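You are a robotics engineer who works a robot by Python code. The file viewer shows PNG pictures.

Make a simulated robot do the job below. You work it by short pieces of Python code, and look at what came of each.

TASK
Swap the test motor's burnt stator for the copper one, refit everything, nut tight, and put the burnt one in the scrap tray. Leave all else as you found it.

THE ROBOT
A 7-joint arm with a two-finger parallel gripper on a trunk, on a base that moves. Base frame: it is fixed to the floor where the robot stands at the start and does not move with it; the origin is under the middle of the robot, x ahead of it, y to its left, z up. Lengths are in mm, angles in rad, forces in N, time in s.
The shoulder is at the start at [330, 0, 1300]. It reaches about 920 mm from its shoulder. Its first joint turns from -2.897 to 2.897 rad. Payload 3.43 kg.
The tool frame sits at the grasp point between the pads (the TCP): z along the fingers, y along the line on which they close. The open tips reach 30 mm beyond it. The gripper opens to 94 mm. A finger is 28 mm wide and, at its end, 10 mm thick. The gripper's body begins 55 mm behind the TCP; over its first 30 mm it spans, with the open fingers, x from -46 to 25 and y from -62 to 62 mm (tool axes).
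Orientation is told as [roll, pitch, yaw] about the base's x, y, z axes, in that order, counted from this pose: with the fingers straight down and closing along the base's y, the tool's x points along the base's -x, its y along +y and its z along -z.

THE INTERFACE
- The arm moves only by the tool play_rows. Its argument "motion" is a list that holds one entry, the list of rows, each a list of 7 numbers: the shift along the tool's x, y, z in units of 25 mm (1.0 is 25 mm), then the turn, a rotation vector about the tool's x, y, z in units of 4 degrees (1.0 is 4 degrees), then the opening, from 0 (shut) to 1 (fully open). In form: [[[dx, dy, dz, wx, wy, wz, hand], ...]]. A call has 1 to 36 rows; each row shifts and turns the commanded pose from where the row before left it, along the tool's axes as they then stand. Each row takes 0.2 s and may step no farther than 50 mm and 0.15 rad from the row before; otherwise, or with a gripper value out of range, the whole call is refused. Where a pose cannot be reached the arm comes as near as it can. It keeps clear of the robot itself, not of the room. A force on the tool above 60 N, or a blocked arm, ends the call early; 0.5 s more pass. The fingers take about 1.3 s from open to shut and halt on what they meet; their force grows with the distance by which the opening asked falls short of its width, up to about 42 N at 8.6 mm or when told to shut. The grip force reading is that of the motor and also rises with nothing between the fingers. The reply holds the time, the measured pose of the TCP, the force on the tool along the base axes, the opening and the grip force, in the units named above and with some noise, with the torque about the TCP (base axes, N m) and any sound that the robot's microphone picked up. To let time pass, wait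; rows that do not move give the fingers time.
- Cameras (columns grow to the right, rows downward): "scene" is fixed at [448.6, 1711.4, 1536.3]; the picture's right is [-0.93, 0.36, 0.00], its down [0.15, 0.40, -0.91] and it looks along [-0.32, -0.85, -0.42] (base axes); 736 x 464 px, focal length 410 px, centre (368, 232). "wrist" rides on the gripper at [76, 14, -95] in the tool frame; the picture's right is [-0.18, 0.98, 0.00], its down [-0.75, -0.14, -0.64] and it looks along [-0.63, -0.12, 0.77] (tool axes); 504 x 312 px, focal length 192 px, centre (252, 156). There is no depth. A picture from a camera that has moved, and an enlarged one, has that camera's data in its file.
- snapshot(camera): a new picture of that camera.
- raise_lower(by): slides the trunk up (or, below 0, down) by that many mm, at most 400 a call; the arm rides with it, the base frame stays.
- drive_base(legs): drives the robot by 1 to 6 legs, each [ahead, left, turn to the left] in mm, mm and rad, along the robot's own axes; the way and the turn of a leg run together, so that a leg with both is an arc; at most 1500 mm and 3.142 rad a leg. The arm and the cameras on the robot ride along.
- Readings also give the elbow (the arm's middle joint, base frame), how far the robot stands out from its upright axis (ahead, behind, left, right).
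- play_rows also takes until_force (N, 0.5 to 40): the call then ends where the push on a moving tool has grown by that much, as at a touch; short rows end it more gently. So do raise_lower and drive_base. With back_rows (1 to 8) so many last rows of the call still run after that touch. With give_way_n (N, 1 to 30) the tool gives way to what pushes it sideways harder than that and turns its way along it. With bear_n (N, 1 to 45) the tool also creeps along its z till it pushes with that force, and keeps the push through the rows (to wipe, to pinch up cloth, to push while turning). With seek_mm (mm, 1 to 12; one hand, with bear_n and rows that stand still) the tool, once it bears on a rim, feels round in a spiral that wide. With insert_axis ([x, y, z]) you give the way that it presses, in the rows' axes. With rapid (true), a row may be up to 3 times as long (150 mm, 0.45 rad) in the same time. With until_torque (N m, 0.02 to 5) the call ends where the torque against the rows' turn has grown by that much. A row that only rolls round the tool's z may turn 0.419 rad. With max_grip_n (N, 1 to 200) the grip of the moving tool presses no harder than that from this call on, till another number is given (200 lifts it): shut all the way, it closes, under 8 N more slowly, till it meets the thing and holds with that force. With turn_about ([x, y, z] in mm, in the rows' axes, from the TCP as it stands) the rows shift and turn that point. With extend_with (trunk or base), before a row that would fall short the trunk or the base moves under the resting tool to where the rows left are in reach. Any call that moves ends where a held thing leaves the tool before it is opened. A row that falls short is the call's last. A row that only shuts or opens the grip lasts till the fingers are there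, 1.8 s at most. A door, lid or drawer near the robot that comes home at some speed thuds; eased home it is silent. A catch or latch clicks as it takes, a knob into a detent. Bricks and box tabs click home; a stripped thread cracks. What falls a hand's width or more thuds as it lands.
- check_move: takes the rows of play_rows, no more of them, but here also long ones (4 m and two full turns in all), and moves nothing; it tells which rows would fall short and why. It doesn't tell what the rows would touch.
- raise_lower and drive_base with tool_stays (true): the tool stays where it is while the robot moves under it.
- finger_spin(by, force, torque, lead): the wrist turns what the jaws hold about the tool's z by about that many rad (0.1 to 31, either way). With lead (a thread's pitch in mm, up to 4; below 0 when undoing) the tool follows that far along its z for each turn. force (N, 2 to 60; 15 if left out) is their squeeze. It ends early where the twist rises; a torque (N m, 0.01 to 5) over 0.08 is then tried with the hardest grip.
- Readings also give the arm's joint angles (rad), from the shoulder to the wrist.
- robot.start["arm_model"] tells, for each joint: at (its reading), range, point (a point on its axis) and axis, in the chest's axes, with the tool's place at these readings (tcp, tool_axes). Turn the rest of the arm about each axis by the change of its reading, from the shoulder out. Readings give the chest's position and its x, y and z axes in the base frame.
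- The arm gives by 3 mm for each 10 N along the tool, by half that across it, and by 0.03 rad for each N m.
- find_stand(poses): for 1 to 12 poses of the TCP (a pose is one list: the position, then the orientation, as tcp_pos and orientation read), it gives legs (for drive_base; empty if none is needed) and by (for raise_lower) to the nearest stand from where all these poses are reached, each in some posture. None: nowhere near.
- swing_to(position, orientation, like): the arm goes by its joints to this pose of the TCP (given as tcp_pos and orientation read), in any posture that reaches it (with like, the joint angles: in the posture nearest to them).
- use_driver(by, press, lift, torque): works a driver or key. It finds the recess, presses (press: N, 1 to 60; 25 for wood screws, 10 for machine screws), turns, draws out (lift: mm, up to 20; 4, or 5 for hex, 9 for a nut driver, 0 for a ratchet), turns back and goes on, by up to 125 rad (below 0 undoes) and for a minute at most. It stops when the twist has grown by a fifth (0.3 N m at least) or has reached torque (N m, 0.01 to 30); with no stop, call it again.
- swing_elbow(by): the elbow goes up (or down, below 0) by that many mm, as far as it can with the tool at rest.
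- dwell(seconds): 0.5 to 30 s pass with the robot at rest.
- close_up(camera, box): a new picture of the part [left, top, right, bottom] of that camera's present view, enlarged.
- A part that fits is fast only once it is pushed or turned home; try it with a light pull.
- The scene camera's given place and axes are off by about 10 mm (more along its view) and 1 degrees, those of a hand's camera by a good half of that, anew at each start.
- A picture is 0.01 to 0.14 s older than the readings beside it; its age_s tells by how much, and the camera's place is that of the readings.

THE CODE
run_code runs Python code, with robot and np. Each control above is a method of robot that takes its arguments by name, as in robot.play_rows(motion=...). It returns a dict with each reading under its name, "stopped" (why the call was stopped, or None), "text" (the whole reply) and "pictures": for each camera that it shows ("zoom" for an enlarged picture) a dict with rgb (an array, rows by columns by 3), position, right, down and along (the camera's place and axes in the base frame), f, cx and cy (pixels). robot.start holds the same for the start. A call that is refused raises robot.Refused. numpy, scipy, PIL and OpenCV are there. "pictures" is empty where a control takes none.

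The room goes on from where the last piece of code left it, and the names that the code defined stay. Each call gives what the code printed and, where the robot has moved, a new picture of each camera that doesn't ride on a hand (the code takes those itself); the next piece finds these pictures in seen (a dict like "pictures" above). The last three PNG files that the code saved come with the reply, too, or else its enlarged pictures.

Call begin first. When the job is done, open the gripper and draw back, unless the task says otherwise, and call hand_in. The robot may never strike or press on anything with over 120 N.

Request:
begin()

```text
The code runs in /workdir/runs/start0.
clock: 0.0
tcp_pos: [703.6, -165.7, 1077.3]
orientation: [-0.001, -0.002, -0.001]
contact_force: [0.6, -0.1, -0.1]
torque: [-0.02, 0.01, 0.03]
grip_width: 94.1
grip_force: 0.1
joint angles: [1.388, 1.546, -1.599, 1.922, -1.604, 1.553, -2.608]
elbow: [435.8, -359.2, 1290.3]
trunk travel left (down, up): [-495.0, 115.0]
robot x, y, heading: [-3.1, -0.1, 0.002]
stands out: [780.0, 450.0, 290.0, 427.0]
chest position: [331.0, -0.6, 1299.4]
chest axes: [[1.0, 0.0, -0.0002], [0.0, 1.0, 0.0001], [0.0002, -0.0001, 1.0]]
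at 0 s; pictures: scene
```

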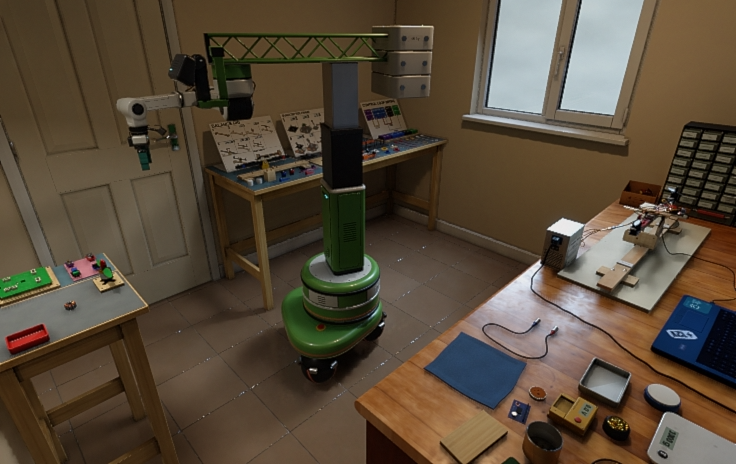

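```python
import numpy as np
from PIL import Image
print(robot.start.keys())
print(robot.start['arm_model'])
def save(p,name,scale=1):
    im=Image.fromarray(np.asarray(p['rgb']).astype(np.uint8))
    if scale!=1: im=im.resize((int(im.width*scale),int(im.height*scale)),Image.LANCZOS)
    im.save(name)
r=robot.close_up(camera='scene',box=[0,230,180,370]); save(r['pictures']['zoom'],'a.png'); print({k:v for k,v in r['pictures']['zoom'].items() if k!='rgb'}, r['pictures']['zoom']['rgb'].shape)
r=robot.close_up(camera='scene',box=[520,160,736,320]); save(r['pictures']['zoom'],'b.png')
r=robot.snapshot(camera='wrist'); save(r['pictures']['wrist'],'c.png',2)
print(r['text'])
```

```text
dict_keys(['stopped', 'text', 'clock', 'tcp_pos', 'orientation', 'contact_force', 'torque', 'grip_width', 'grip_force', 'joint angles', 'elbow', 'trunk travel left (down, up)', 'robot x, y, heading', 'stands out', 'chest position', 'chest axes', 'pictures', 'arm_model'])
{'at': [1.38789, 1.54601, -1.59785, 1.92108, -1.60466, 1.55334, -2.60735], 'range': [[-2.86234, 2.86234], [-1.15192, 2.16421], [-2.56563, 2.56563], [0.03491, 2.56563], [-2.86234, 2.86234], [-2.00713, 2.00713], [-3.00197, 3.00197]], 'point': [[-0.2, 0.1, 100.3], [-0.2, 0.1, 0.3], [20.0, -109.3, -2.5], [104.1, -357.8, -9.9], [213.8, -336.5, -12.9], [373.5, -167.1, -16.8], [373.6, -167.1, -86.8]], 'axis': [[0.0002, -0.0001, -1.0], [-0.9833, -0.1818, -0.0002], [0.1818, -0.983, -0.0247], [0.031, -0.0194, 0.9993], [0.8608, 0.5087, -0.0168], [-0.5088, 0.8609, -0.0014], [0.0012, -0.0008, -1.0]], 'slides': [False, False, False, False, False, False, False], 'tcp': [373.7, -167.2, -221.8], 'tool_axes': [[-1.0, 0.0004, -0.0012], [0.0004, 1.0, -0.0008], [0.0012, -0.0008, -1.0]]}
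{'position': array([ 448.6, 1711.4, 1536.3]), 'right': array([-0.9346,  0.3557,  0.    ]), 'down': array([ 0.151 ,  0.3968, -0.9054]), 'along': array([-0.322 , -0.8462, -0.4245]), 'f': 1360.0, 'cx': 1219.7, 'cy': 6.6, 'age_s': 0.019} (464, 736, 3)
taken
at 0 s; pictures: a.png, b.png, c.png
```

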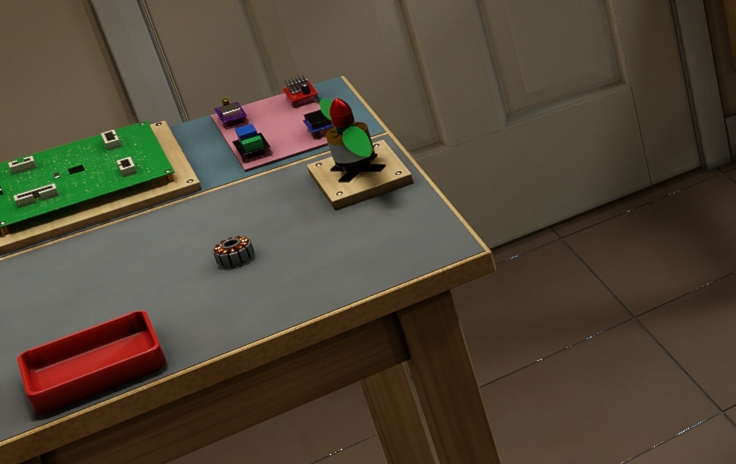

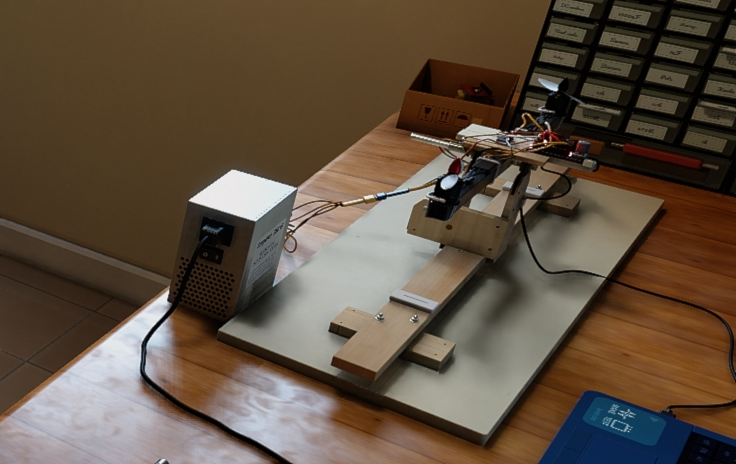

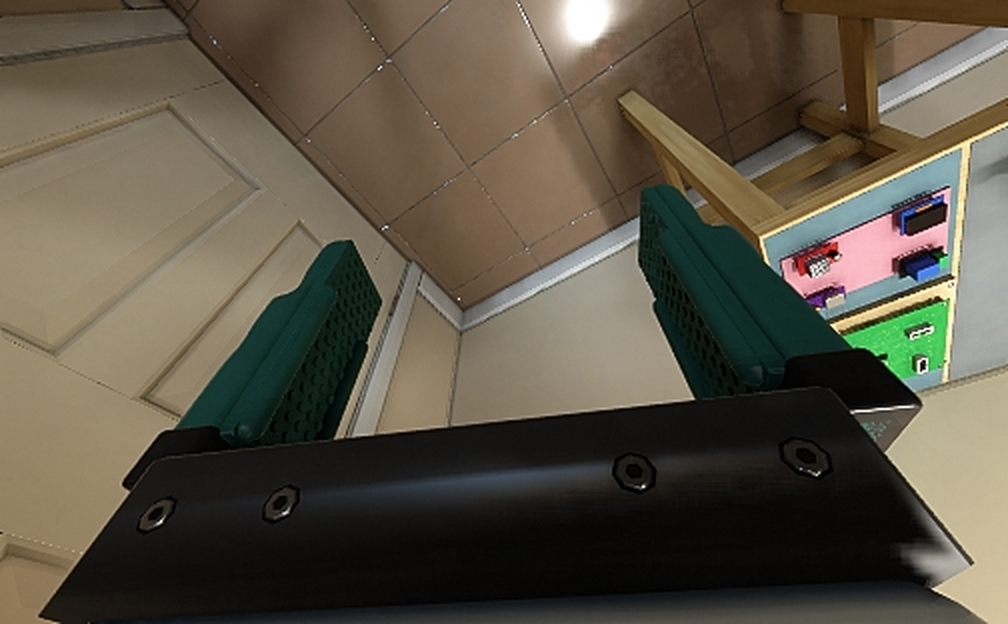

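```python
r=robot.close_up(camera='scene',box=[85,250,135,295]); save(r['pictures']['zoom'],'a.png'); print({k:v for k,v in r['pictures']['zoom'].items() if k!='rgb'}, r['pictures']['zoom']['rgb'].shape)
r=robot.close_up(camera='scene',box=[0,280,110,360]); save(r['pictures']['zoom'],'b.png')
r=robot.snapshot(camera='scene'); save(r['pictures']['scene'],'c.png',2)
sc=r['pictures']['scene']
def ray(p,u,v):
    d=np.array(p['along'])+np.array(p['right'])*(u-p['cx'])/p['f']+np.array(p['down'])*(v-p['cy'])/p['f']
    return np.array(p['position'],float),d/np.linalg.norm(d)
def atz(p,u,v,z):
    o,d=ray(p,u,v); return o+d*(z-o[2])/d[2]
def proj(p,X):
    q=np.array(X,float)-np.array(p['position'])
    z=q@np.array(p['along'])
    return np.array([p['cx']+p['f']*(q@np.array(p['right']))/z,p['cy']+p['f']*(q@np.array(p['down']))/z])
for z in (750,800,850,900,950):
    print(z,[atz(sc,u,v,z).round() for u,v in [(108,284),(70,305),(27,338),(148,305),(103,253)]])
```

```text
{'position': array([ 448.6, 1711.4, 1536.3]), 'right': array([-0.9346,  0.3557,  0.    ]), 'down': array([ 0.151 ,  0.3968, -0.9054]), 'along': array([-0.322 , -0.8462, -0.4245]), 'f': 4231.1, 'cx': 3028.3, 'cy': -185.6, 'age_s': 0.019} (464, 736, 3)
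750 [array([871., 222., 750.]), array([964., 323., 750.]), array([1038.,  470.,  750.]), array([725., 414., 750.]), array([932., -51., 750.])]
800 [array([844., 317., 800.]), array([931., 411., 800.]), array([1001.,  549.,  800.]), array([708., 496., 800.]), array([901.,  61., 800.])]
850 [array([817., 412., 850.]), array([898., 500., 850.]), array([963., 628., 850.]), array([690., 579., 850.]), array([870., 173., 850.])]
900 [array([790., 506., 900.]), array([865., 588., 900.]), array([926., 707., 900.]), array([672., 661., 900.]), array([840., 285., 900.])]
950 [array([763., 601., 950.]), array([833., 676., 950.]), array([888., 786., 950.]), array([655., 744., 950.]), array([809., 397., 950.])]
at 0 s; pictures: a.png, b.png, c.png
```

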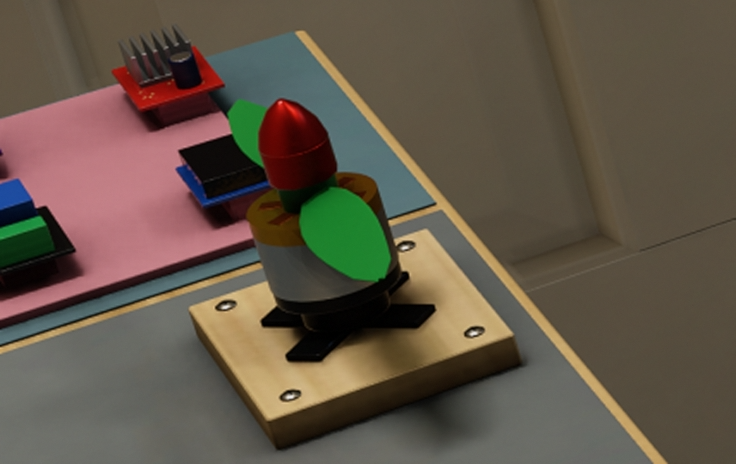

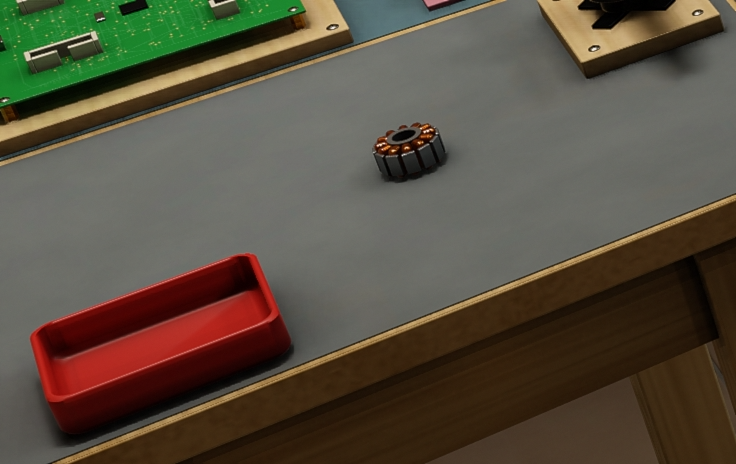

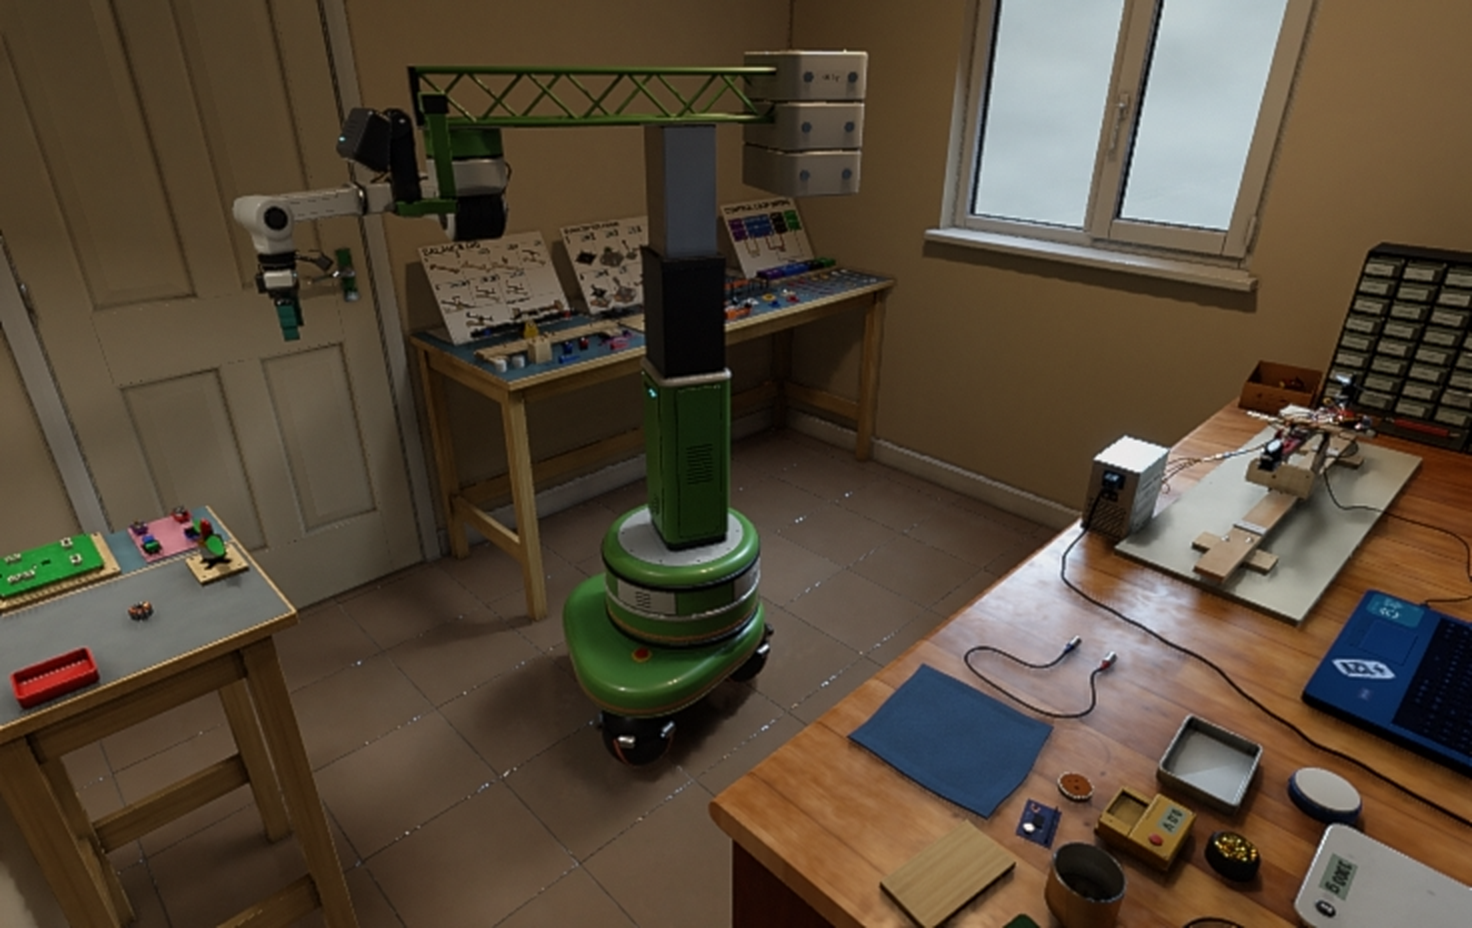

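```python
from scipy.spatial.transform import Rotation as Rot
R0=np.diag([-1.,1,-1])
def o2R(o): return Rot.from_euler('xyz',o).as_matrix()@R0
def R2o(R): return Rot.from_matrix(R@R0).as_euler('xyz')
def tri(obs):
    A=np.zeros((3,3));b=np.zeros(3);rs=[]
    for p,u,v in obs:
        o,d=ray(p,u,v);M=np.eye(3)-np.outer(d,d);A+=M;b+=M@o;rs.append((o,M))
    X=np.linalg.solve(A,b)
    return X,[round(float(np.linalg.norm(M@(X-o))),2) for o,M in rs]
r=robot.snapshot(camera='wrist'); w0=r['pictures']['wrist']
print({k:v for k,v in w0.items() if k!='rgb'}); print(r.keys())
print(tri([(w0,379,113),(sc,103.5,253)]))
print(tri([(w0,460,106),(sc,76,274)]))
for z in (800,850,900):
  print(robot.find_stand(poses=[[817,412,z+20,0,0,0.4],[898,500,z+20,0,0,0.4],[963,628,z+20,0,0,0.4],[817,412,z+200,0,0,0.4],[963,628,z+200,0,0,0.4]])['text'])
```

```text
{'position': array([ 627.6, -151.7, 1171.3]), 'right': array([1.860e-01, 9.825e-01, 3.000e-04]), 'down': array([ 0.7519, -0.1425,  0.6438]), 'along': array([ 0.6326, -0.1196, -0.7652]), 'f': 192.1, 'cx': 252.0, 'cy': 156.0, 'age_s': 0.046}
dict_keys(['stopped', 'text', 'taken', 'pictures'])
(array([882.53618834,  81.17437072, 801.54160085]), [13.51, 13.51])
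(array([916.54781925, 252.28407305, 805.53570419]), [31.83, 31.83])
legs: [[300.0, 300.0, 0.0]]
by: 0.0
legs: [[300.0, 225.0, 0.0]]
by: 0.0
legs: [[300.0, 225.0, 0.0]]
by: 0.0
at 0 s; pictures: scene
```

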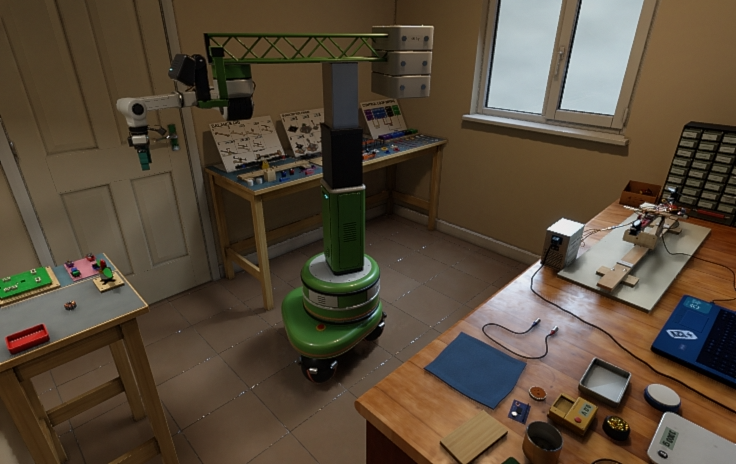

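```python
for n,(u,v,z) in dict(wheelL=(318,380,0),wheelR=(375,338,0),baseF=(281,310,200),baseF2=(290,290,200),baseL=(320,357,200),legfar=(135,418,0),deskc=(355,403,760),desk2=(622,202,760),bench2leg=(269,308,0),bench2c=(257,195,800),bench2d=(447,141,800),bench2e=(204,168,800)).items():
    print(n,atz(sc,u,v,z).round())
r=robot.close_up(camera='scene',box=[240,230,420,400]); save(r['pictures']['zoom'],'a.png')
r=robot.close_up(camera='scene',box=[100,15,280,185]); save(r['pictures']['zoom'],'b.png')
r=robot.close_up(camera='scene',box=[200,90,420,210]); save(r['pictures']['zoom'],'c.png')
```

```text
wheelL [134. 185.  -0.]
wheelR [-249.  -10.    0.]
baseF [ 236. -184.  200.]
baseF2 [ 151. -363.  200.]
baseL [131. 248. 200.]
legfar [959. 114.   0.]
deskc [ 226. 1041.  760.]
desk2 [-1527.   292.   760.]
bench2leg [ 271. -516.    0.]
bench2c [ 271. -389.  800.]
bench2d [-1314. -1138.   800.]
bench2e [  521. -1019.   800.]
at 0 s; pictures: a.png, b.png, c.png
```

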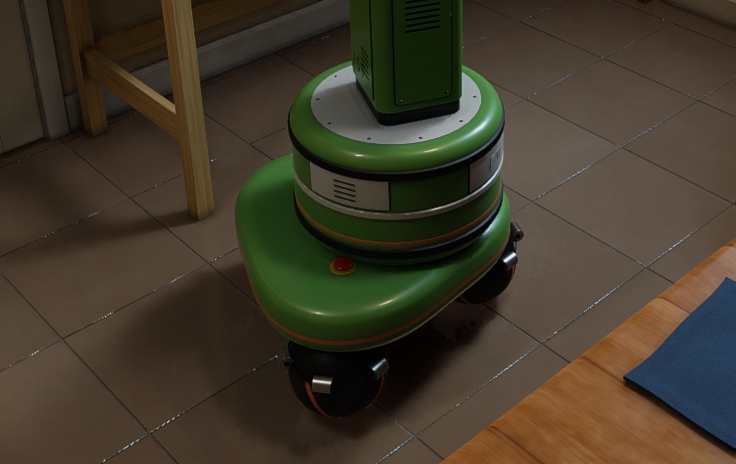

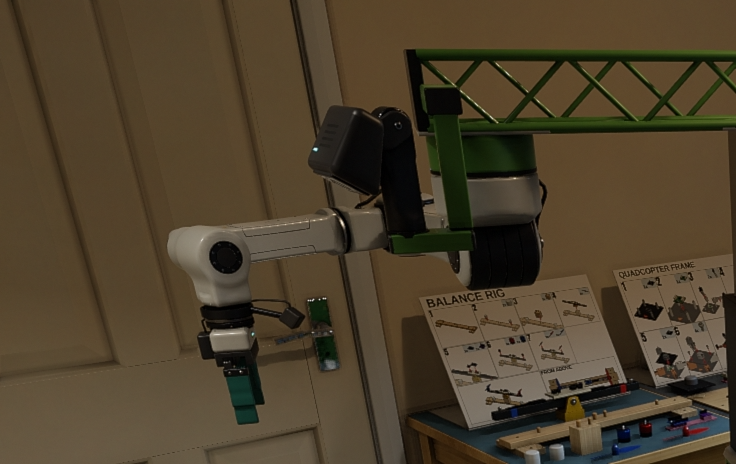

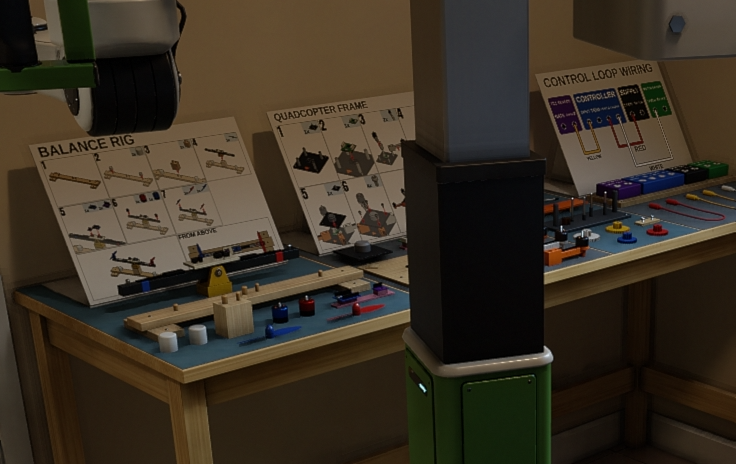

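```python
r=robot.drive_base(legs=[[220,150,0],[0,0,0.42]]); print(r['text'])
r=robot.snapshot(camera='wrist'); w1=r['pictures']['wrist']; save(w1,'a.png',2)
```

```text
clock: 3.7
tcp_pos: [925.7, 294.0, 1077.3]
orientation: [-0.002, 0.0, 0.432]
contact_force: [0.8, 0.3, 0.2]
torque: [-0.01, 0.01, -0.01]
grip_width: 94.1
grip_force: 0.1
joint angles: [1.388, 1.546, -1.599, 1.922, -1.606, 1.553, -2.608]
elbow: [761.5, 6.5, 1290.4]
trunk travel left (down, up): [-495.0, 115.0]
robot x, y, heading: [220.5, 150.7, 0.434]
stands out: [780.0, 450.0, 339.0, 427.0]
chest position: [516.8, 289.3, 1300.4]
chest axes: [[0.9083, 0.4183, -0.0002], [-0.4183, 0.9083, 0.0], [0.0002, 0.0001, 1.0]]
at 4 s; pictures: scene, a.png
```

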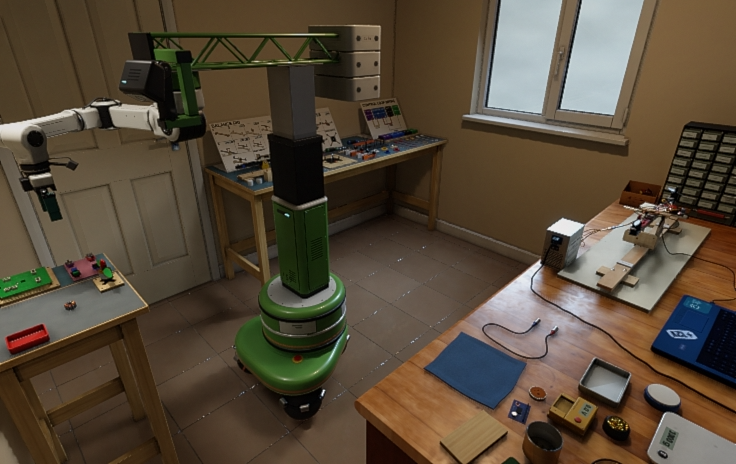

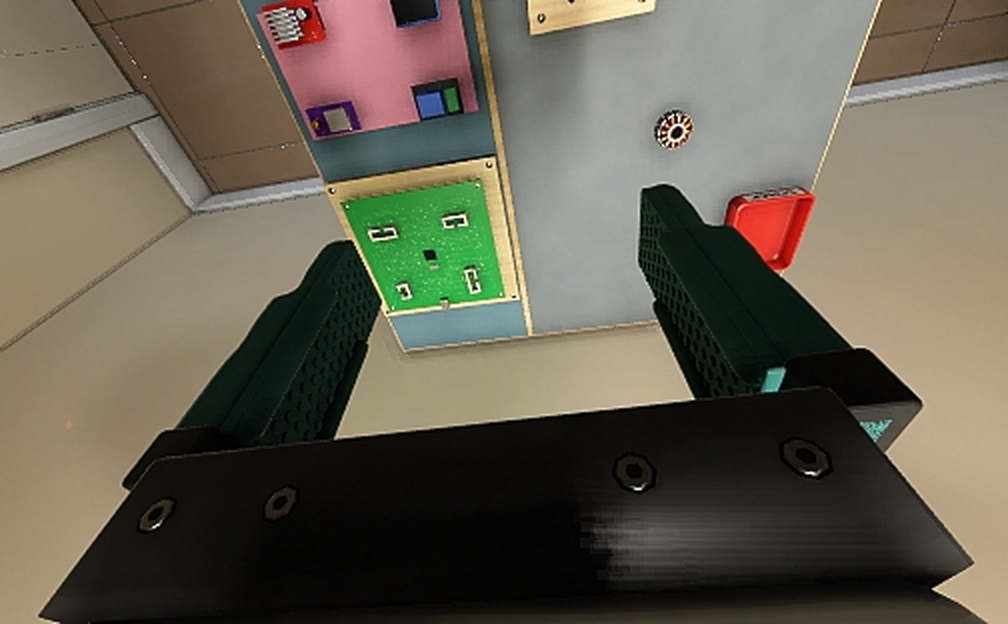

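```python
S={}
def upd(r):
    if 'tcp_pos' in r:
        S['p']=np.array(r['tcp_pos'],float); S['R']=o2R(r['orientation']); S['r']=r
    return r
def brief(r):
    print('t',r['clock'],'p',np.round(r['tcp_pos'],1),'o',np.round(r['orientation'],3),'F',np.round(r['contact_force'],1),'T',np.round(r['torque'],2),'w',r['grip_width'],'gf',r['grip_force'],'stop',r['stopped'])
    known=('clock','tcp_pos','orientation','contact_force','torque','grip_width','grip_force','joint angles','elbow','trunk travel','robot x','stands out','chest')
    for l in r['text'].split('\n'):
        if not l.startswith(known): print('   >',l)
S['hand']=1.0
def mkrows(p0,Ra,p1,Rb,hand,step=25,astep=0.1,n=None):
    dp=np.array(p1,float)-p0; rv=Rot.from_matrix(Ra.T@Rb).as_rotvec()
    if n is None: n=max(1,int(np.ceil(max(np.linalg.norm(dp)/step,np.linalg.norm(rv)/astep))))
    rows=[];R=Ra.copy()
    for i in range(n):
        rows.append(list(R.T@dp/n/25)+list(rv/n/np.radians(4))+[hand])
        R=R@Rot.from_rotvec(rv/n).as_matrix()
    return [[float(x) for x in row] for row in rows]
def play(rows,quiet=False,**kw):
    r=upd(robot.play_rows(motion=[rows],**kw)); S['hand']=rows[-1][6]
    if not quiet: brief(r)
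    return r
def goto(p,o=None,hand=None,step=25,astep=0.1,quiet=False,check=True,**kw):
    Rb=S['R'] if o is None else (o if np.shape(o)==(3,3) else o2R(o))
    if hand is None: hand=S['hand']
    rows=mkrows(S['p'],S['R'],p,Rb,hand,step,astep)
    for i in range(0,len(rows),36):
        r=play(rows[i:i+36],quiet=quiet or i+36<len(rows),**kw)
        if r['stopped']: 
            print('STOP',r['stopped']);break
    return r
def chk(p,o):
    Rb=(o if np.shape(o)==(3,3) else o2R(o))
    rows=mkrows(S['p'],S['R'],p,Rb,S['hand'],45,0.14)
    print(robot.check_move(motion=[rows[:36]])['text'])
def snap(name=None,scale=2,cam='wrist'):
    p=robot.snapshot(camera=cam)['pictures'][cam]
    if name: save(p,name,scale)
    return p
def zoom(box,name=None,cam='wrist',scale=1):
    p=robot.close_up(camera=cam,box=[float(b) for b in box])['pictures']['zoom']
    if name: save(p,name,scale)
    return p
upd(robot.dwell(seconds=0.5))
print(tri([(w1,337,65),(sc,70,305)]))
Y=0.42
ex=np.array([np.cos(Y),np.sin(Y),0]);ey=np.array([-np.sin(Y),np.cos(Y),0]);ez=np.array([0,0,1.])
chk([800,310,1020],[0,0,Y])
```

```text
(array([911.89108997, 442.378072  , 816.66993547]), [7.41, 7.41])
every row is in reach
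at 4 s; pictures: scene
```

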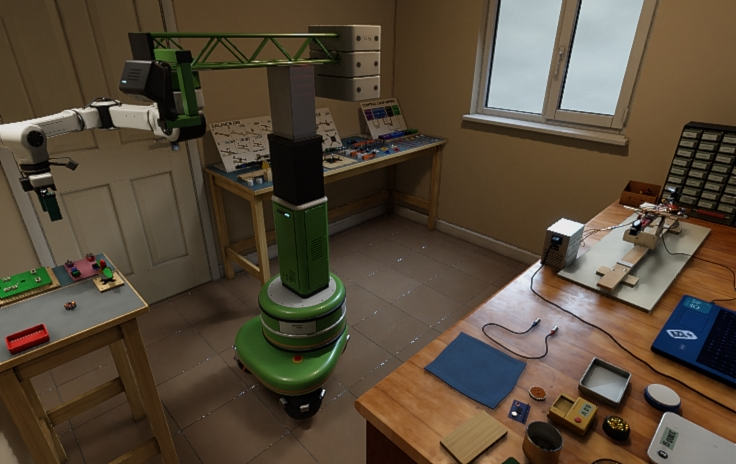

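```python
r=goto([800,320,1000],[0,0,Y]); print(r['joint angles'],r['elbow'])
w2=snap('a.png')
z2=zoom([180,20,340,120],'b.png')
```

```text
t 5.9 p [801.7 319.  999.6] o [-0.002 -0.003  0.424] F [0.1 0.2 0.9] T [-0.02  0.   -0.03] w 94.1 gf 0.1 stop None
   > joints allow a turn about the tool's z of: [5.411, -0.698]
[1.449, 1.429, -1.791, 2.292, -1.827, 1.503, -2.264] [740.5, -1.4, 1238.1]
at 6 s; pictures: scene, a.png, b.png
```

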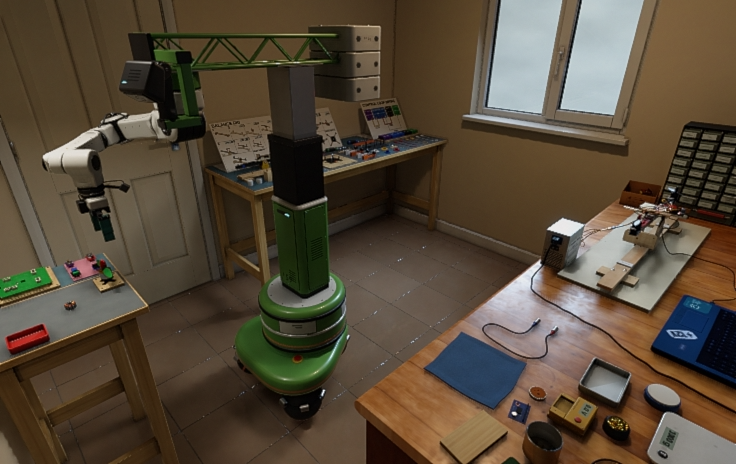

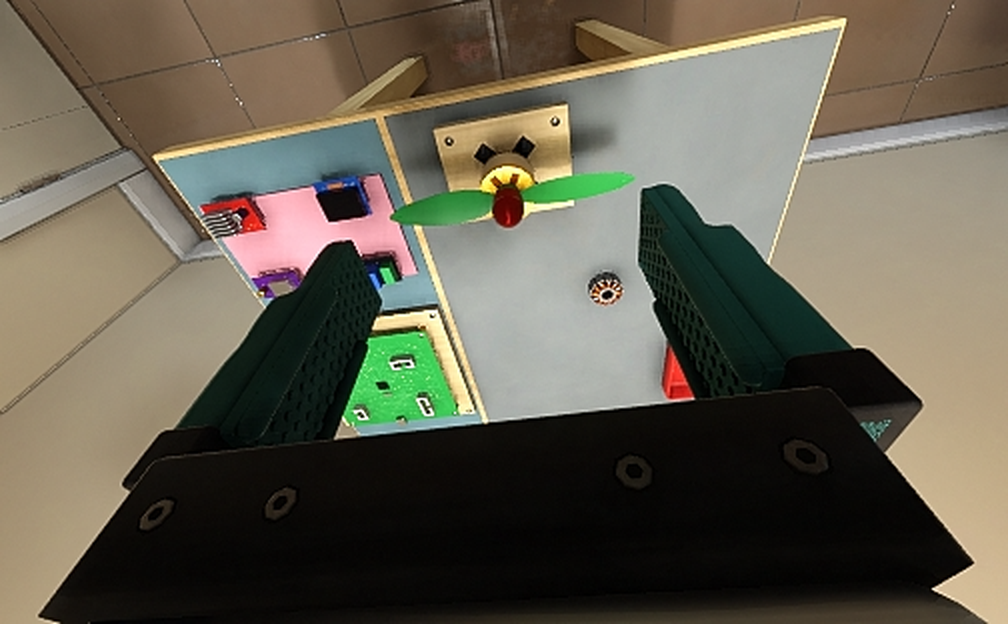

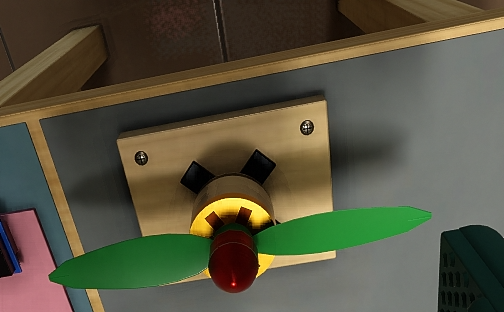

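```python
print('stator',tri([(w1,337,65),(w2,302.5,145)]))
print('greenchip',tri([(w1,215,127.5),(w2,191,193)]))
for z in (810,815): print(atz(z2,141,158,z),atz(z2,307,127,z))
print(atz(z2,234,280,890),atz(z2,234,280,900))
V=[]
def zoom_at(X,half,name=None,scale=1):
    p=snap(); u,v=proj(p,X); hw=half; hh=half*312/504
    u=np.clip(u,hw,504-hw); v=np.clip(v,hh,312-hh)
    return zoom([u-hw,v-hh,u+hw,v+hh],name,scale=scale)
def pose_now(n=4):
    ps=[];Rs=[]
    for i in range(n):
        r=robot.dwell(seconds=0.5); ps.append(r['tcp_pos']); Rs.append(o2R(r['orientation']))
    S['p']=np.mean(ps,0); S['R']=Rot.from_matrix(Rs).mean().as_matrix(); S['r']=r
    return np.array(ps)
print(pose_now(6))
for i in range(3):
    p=snap(); print(p['position'],p['along'])
```

```text
stator (array([903.54501752, 436.81942009, 823.60061215]), [0.05, 0.05])
greenchip (array([1068.19212234,  253.1691316 ,  836.540658  ]), [0.19, 0.19])
[816.52263098 284.47407541 810.        ] [786.57237119 353.16048665 810.        ]
[814.93300354 284.80716102 815.        ] [785.50985146 352.28473011 815.        ]
[825.75808419 329.55088035 890.        ] [820.88017708 328.26960252 900.        ]
[[801.8 319.1 999.2]
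 [801.8 319.  999.3]
 [801.9 319.  999.3]
 [801.9 319.  999.3]
 [801.8 319.  999.3]
 [801.9 319.  999.3]]
[ 726.4  303.5 1093.9] [ 0.6282  0.1501 -0.7635]
[ 726.4  303.5 1093.9] [ 0.6282  0.1501 -0.7635]
[ 726.4  303.5 1093.9] [ 0.6282  0.1501 -0.7635]
at 9 s; pictures: scene
```

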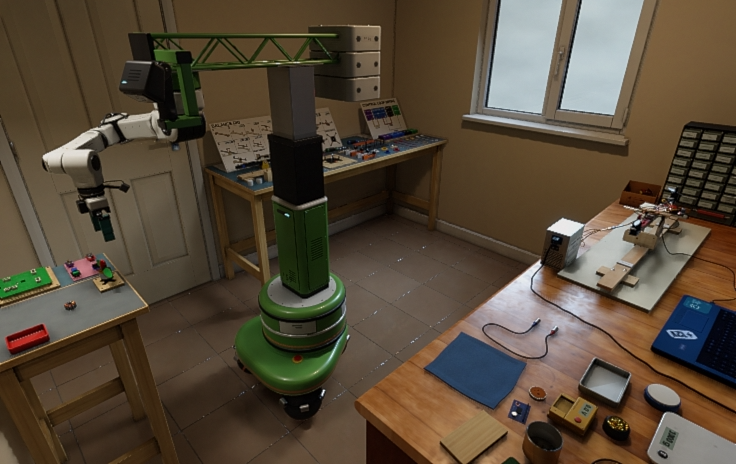

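```python
def view(p,yaw,X=(822,328,845),half=75):
    r=goto(p,[0,0,yaw],astep=0.14,quiet=True); pose_now(1); print(S['p'],R2o(S['R']).round(3),S['r']['joint angles'],S['r']['elbow'])
    full=snap(); z=zoom_at(X,half)
    V.append(dict(p=S['p'].copy(),R=S['R'].copy(),full=full,z=z)); return z
def sheet(ps,name,cols=2,scale=1):
    ims=[Image.fromarray(np.asarray(p['rgb']).astype(np.uint8)) for p in ps]
    ims=[im.resize((int(im.width*scale),int(im.height*scale)),Image.LANCZOS) for im in ims]
    w,h=ims[0].size; rows=(len(ims)+cols-1)//cols
    s=Image.new('RGB',(w*cols,h*rows))
    for i,im in enumerate(ims): s.paste(im,((i%cols)*w,(i//cols)*h))
    s.save(name)
for yaw in (0.42,-0.6,-1.6,-2.6):
    d=np.array([np.cos(yaw),np.sin(yaw),0])
    view(np.array([822,328,975])-15*d,yaw)
sheet([v['z'] for v in V],'a.png',scale=1.5)
sheet([v['full'] for v in V],'b.png',scale=1.5)
```

```text
[807.3 323.  974.2] [-0.004 -0.001  0.413] [1.435, 1.398, -1.843, 2.248, -1.88, 1.473, -2.271] [740.7, -3.3, 1224.6]
[808.5 335.8 975.7] [-0.002  0.003 -0.595] [1.442, 1.23, -1.747, 2.239, -1.941, 1.649, -1.302] [735.1, 16.8, 1170.3]
[822.4 342.8 975.8] [-1.000e-03  3.000e-03 -1.604e+00] [1.419, 1.176, -1.7, 2.196, -1.963, 1.696, -0.33] [737.0, 25.2, 1150.9]
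[835.7 337.1 974.2] [-4.000e-03  1.000e-03 -2.596e+00] [1.433, 1.171, -1.684, 2.161, -1.962, 1.7, 0.613] [732.9, 23.0, 1152.2]
at 18 s; pictures: scene, a.png, b.png
```

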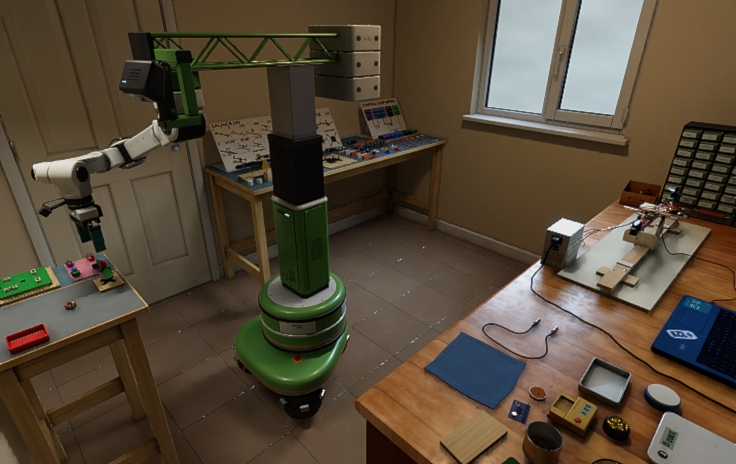

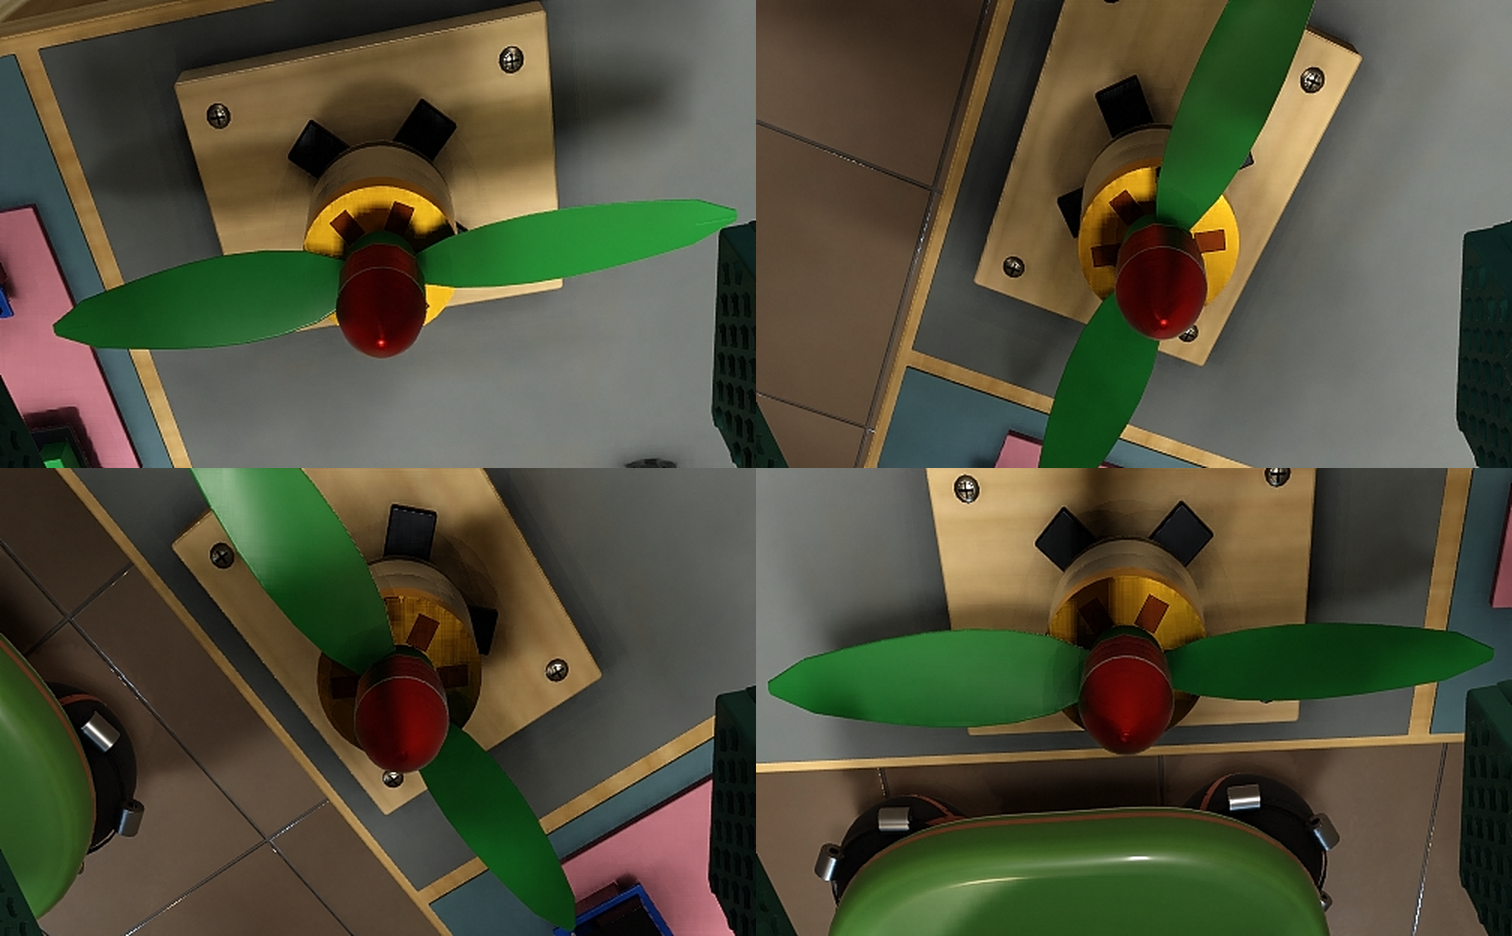

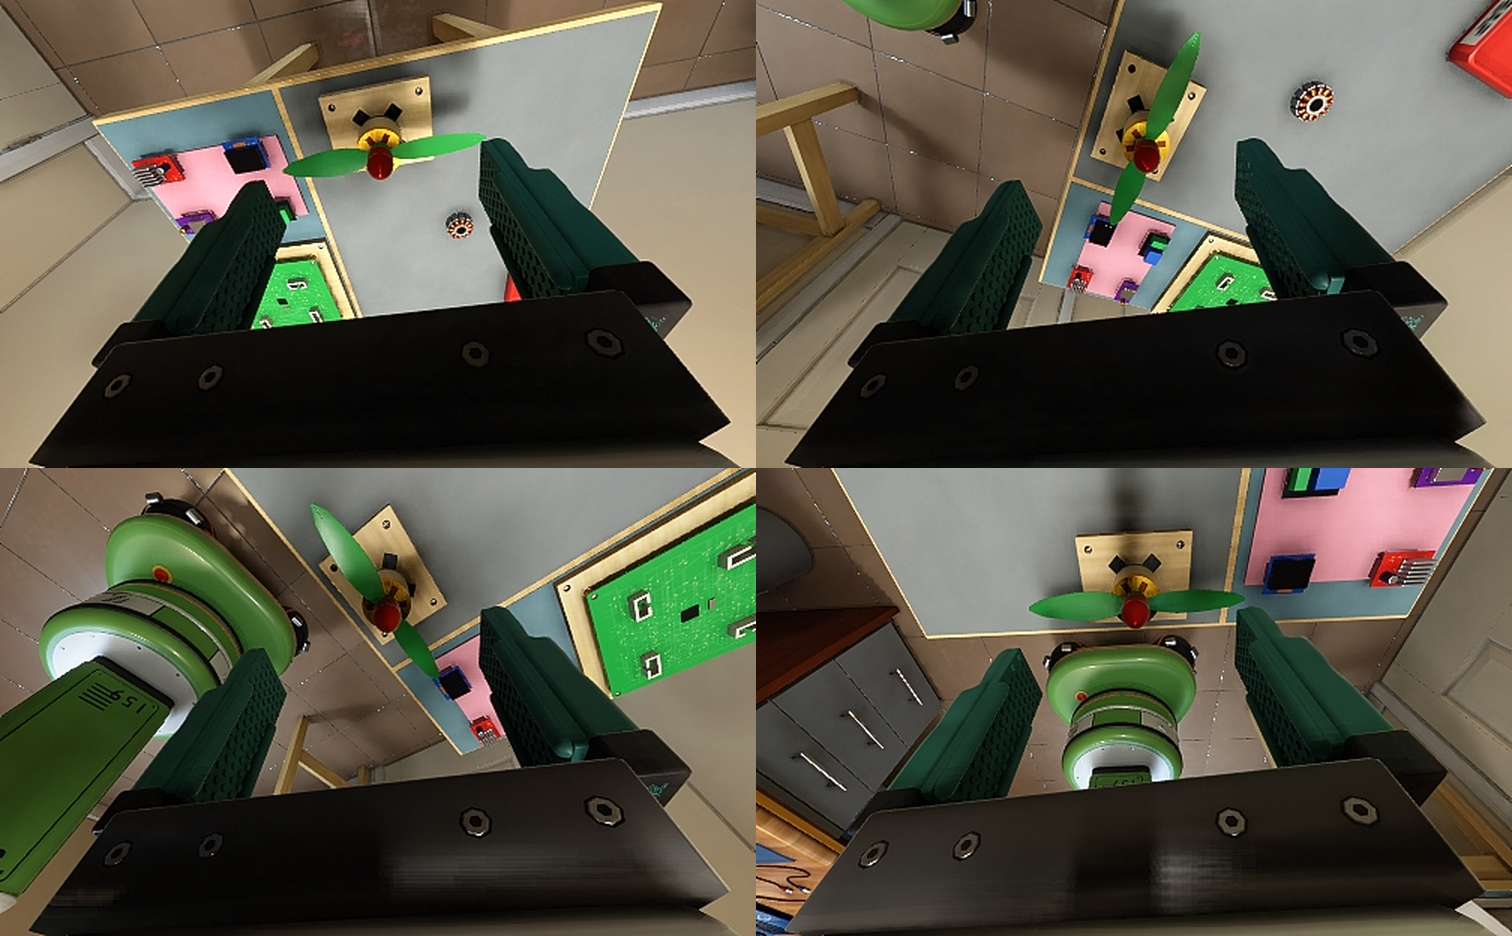

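```python
r=goto([822,328,990],[0,0,-1.1],astep=0.14,quiet=True)
def view2(p,o,X=(822,328,845),half=75):
    r=goto(p,o,astep=0.14,quiet=True); pose_now(1); print(S['p'],R2o(S['R']).round(3),S['r']['joint angles'],S['r']['elbow'])
    full=snap(); z=zoom_at(X,half)
    V.append(dict(p=S['p'].copy(),R=S['R'].copy(),full=full,z=z)); return z
def tilted(yaw,t): # fingers tilted by t toward heading yaw
    return [0,-t,yaw]
print(o2R(tilted(-1.15,0.6))[:,2])
d=np.array([np.cos(-1.15),np.sin(-1.15),0])
chk(np.array([822,328,960])-70*d,tilted(-1.15,0.6))
chk(np.array([822,328,960])+40*d,tilted(-1.15,-0.4))
```

```text
[ 0.23064936 -0.51538529 -0.82533561]
every row is in reach
every row is in reach
at 20 s; pictures: scene
```

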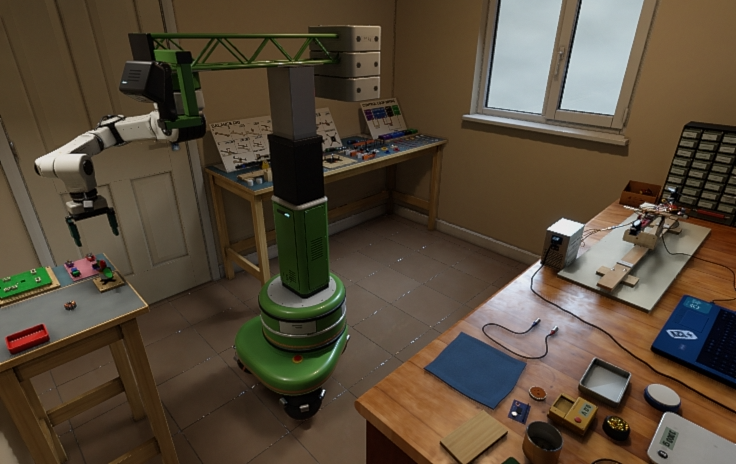

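```python
view2(np.array([822,328,975])+10*d,tilted(-1.15,-0.3))
view2(np.array([822,328,960])-60*d,tilted(-1.15,0.3))
d2=np.array([np.cos(-0.5),np.sin(-0.5),0])
chk(np.array([822,328,930])-80*d2,tilted(-0.5,0.55))
sheet([v['z'] for v in V[4:]],'a.png',scale=1.5)
sheet([v['full'] for v in V[4:]],'b.png',scale=1.5)
```

```text
[826.8 318.2 975.1] [ 0.003  0.295 -1.154] [1.6, 1.304, -1.819, 2.101, -1.67, 1.346, -1.045] [688.8, -27.2, 1188.9]
[794.3 384.5 960.6] [-0.003 -0.294 -1.144] [1.016, 1.375, -1.888, 2.215, -2.007, 1.723, -0.312] [836.2, 120.5, 1216.1]
every row is in reach
at 24 s; pictures: scene, a.png, b.png
```

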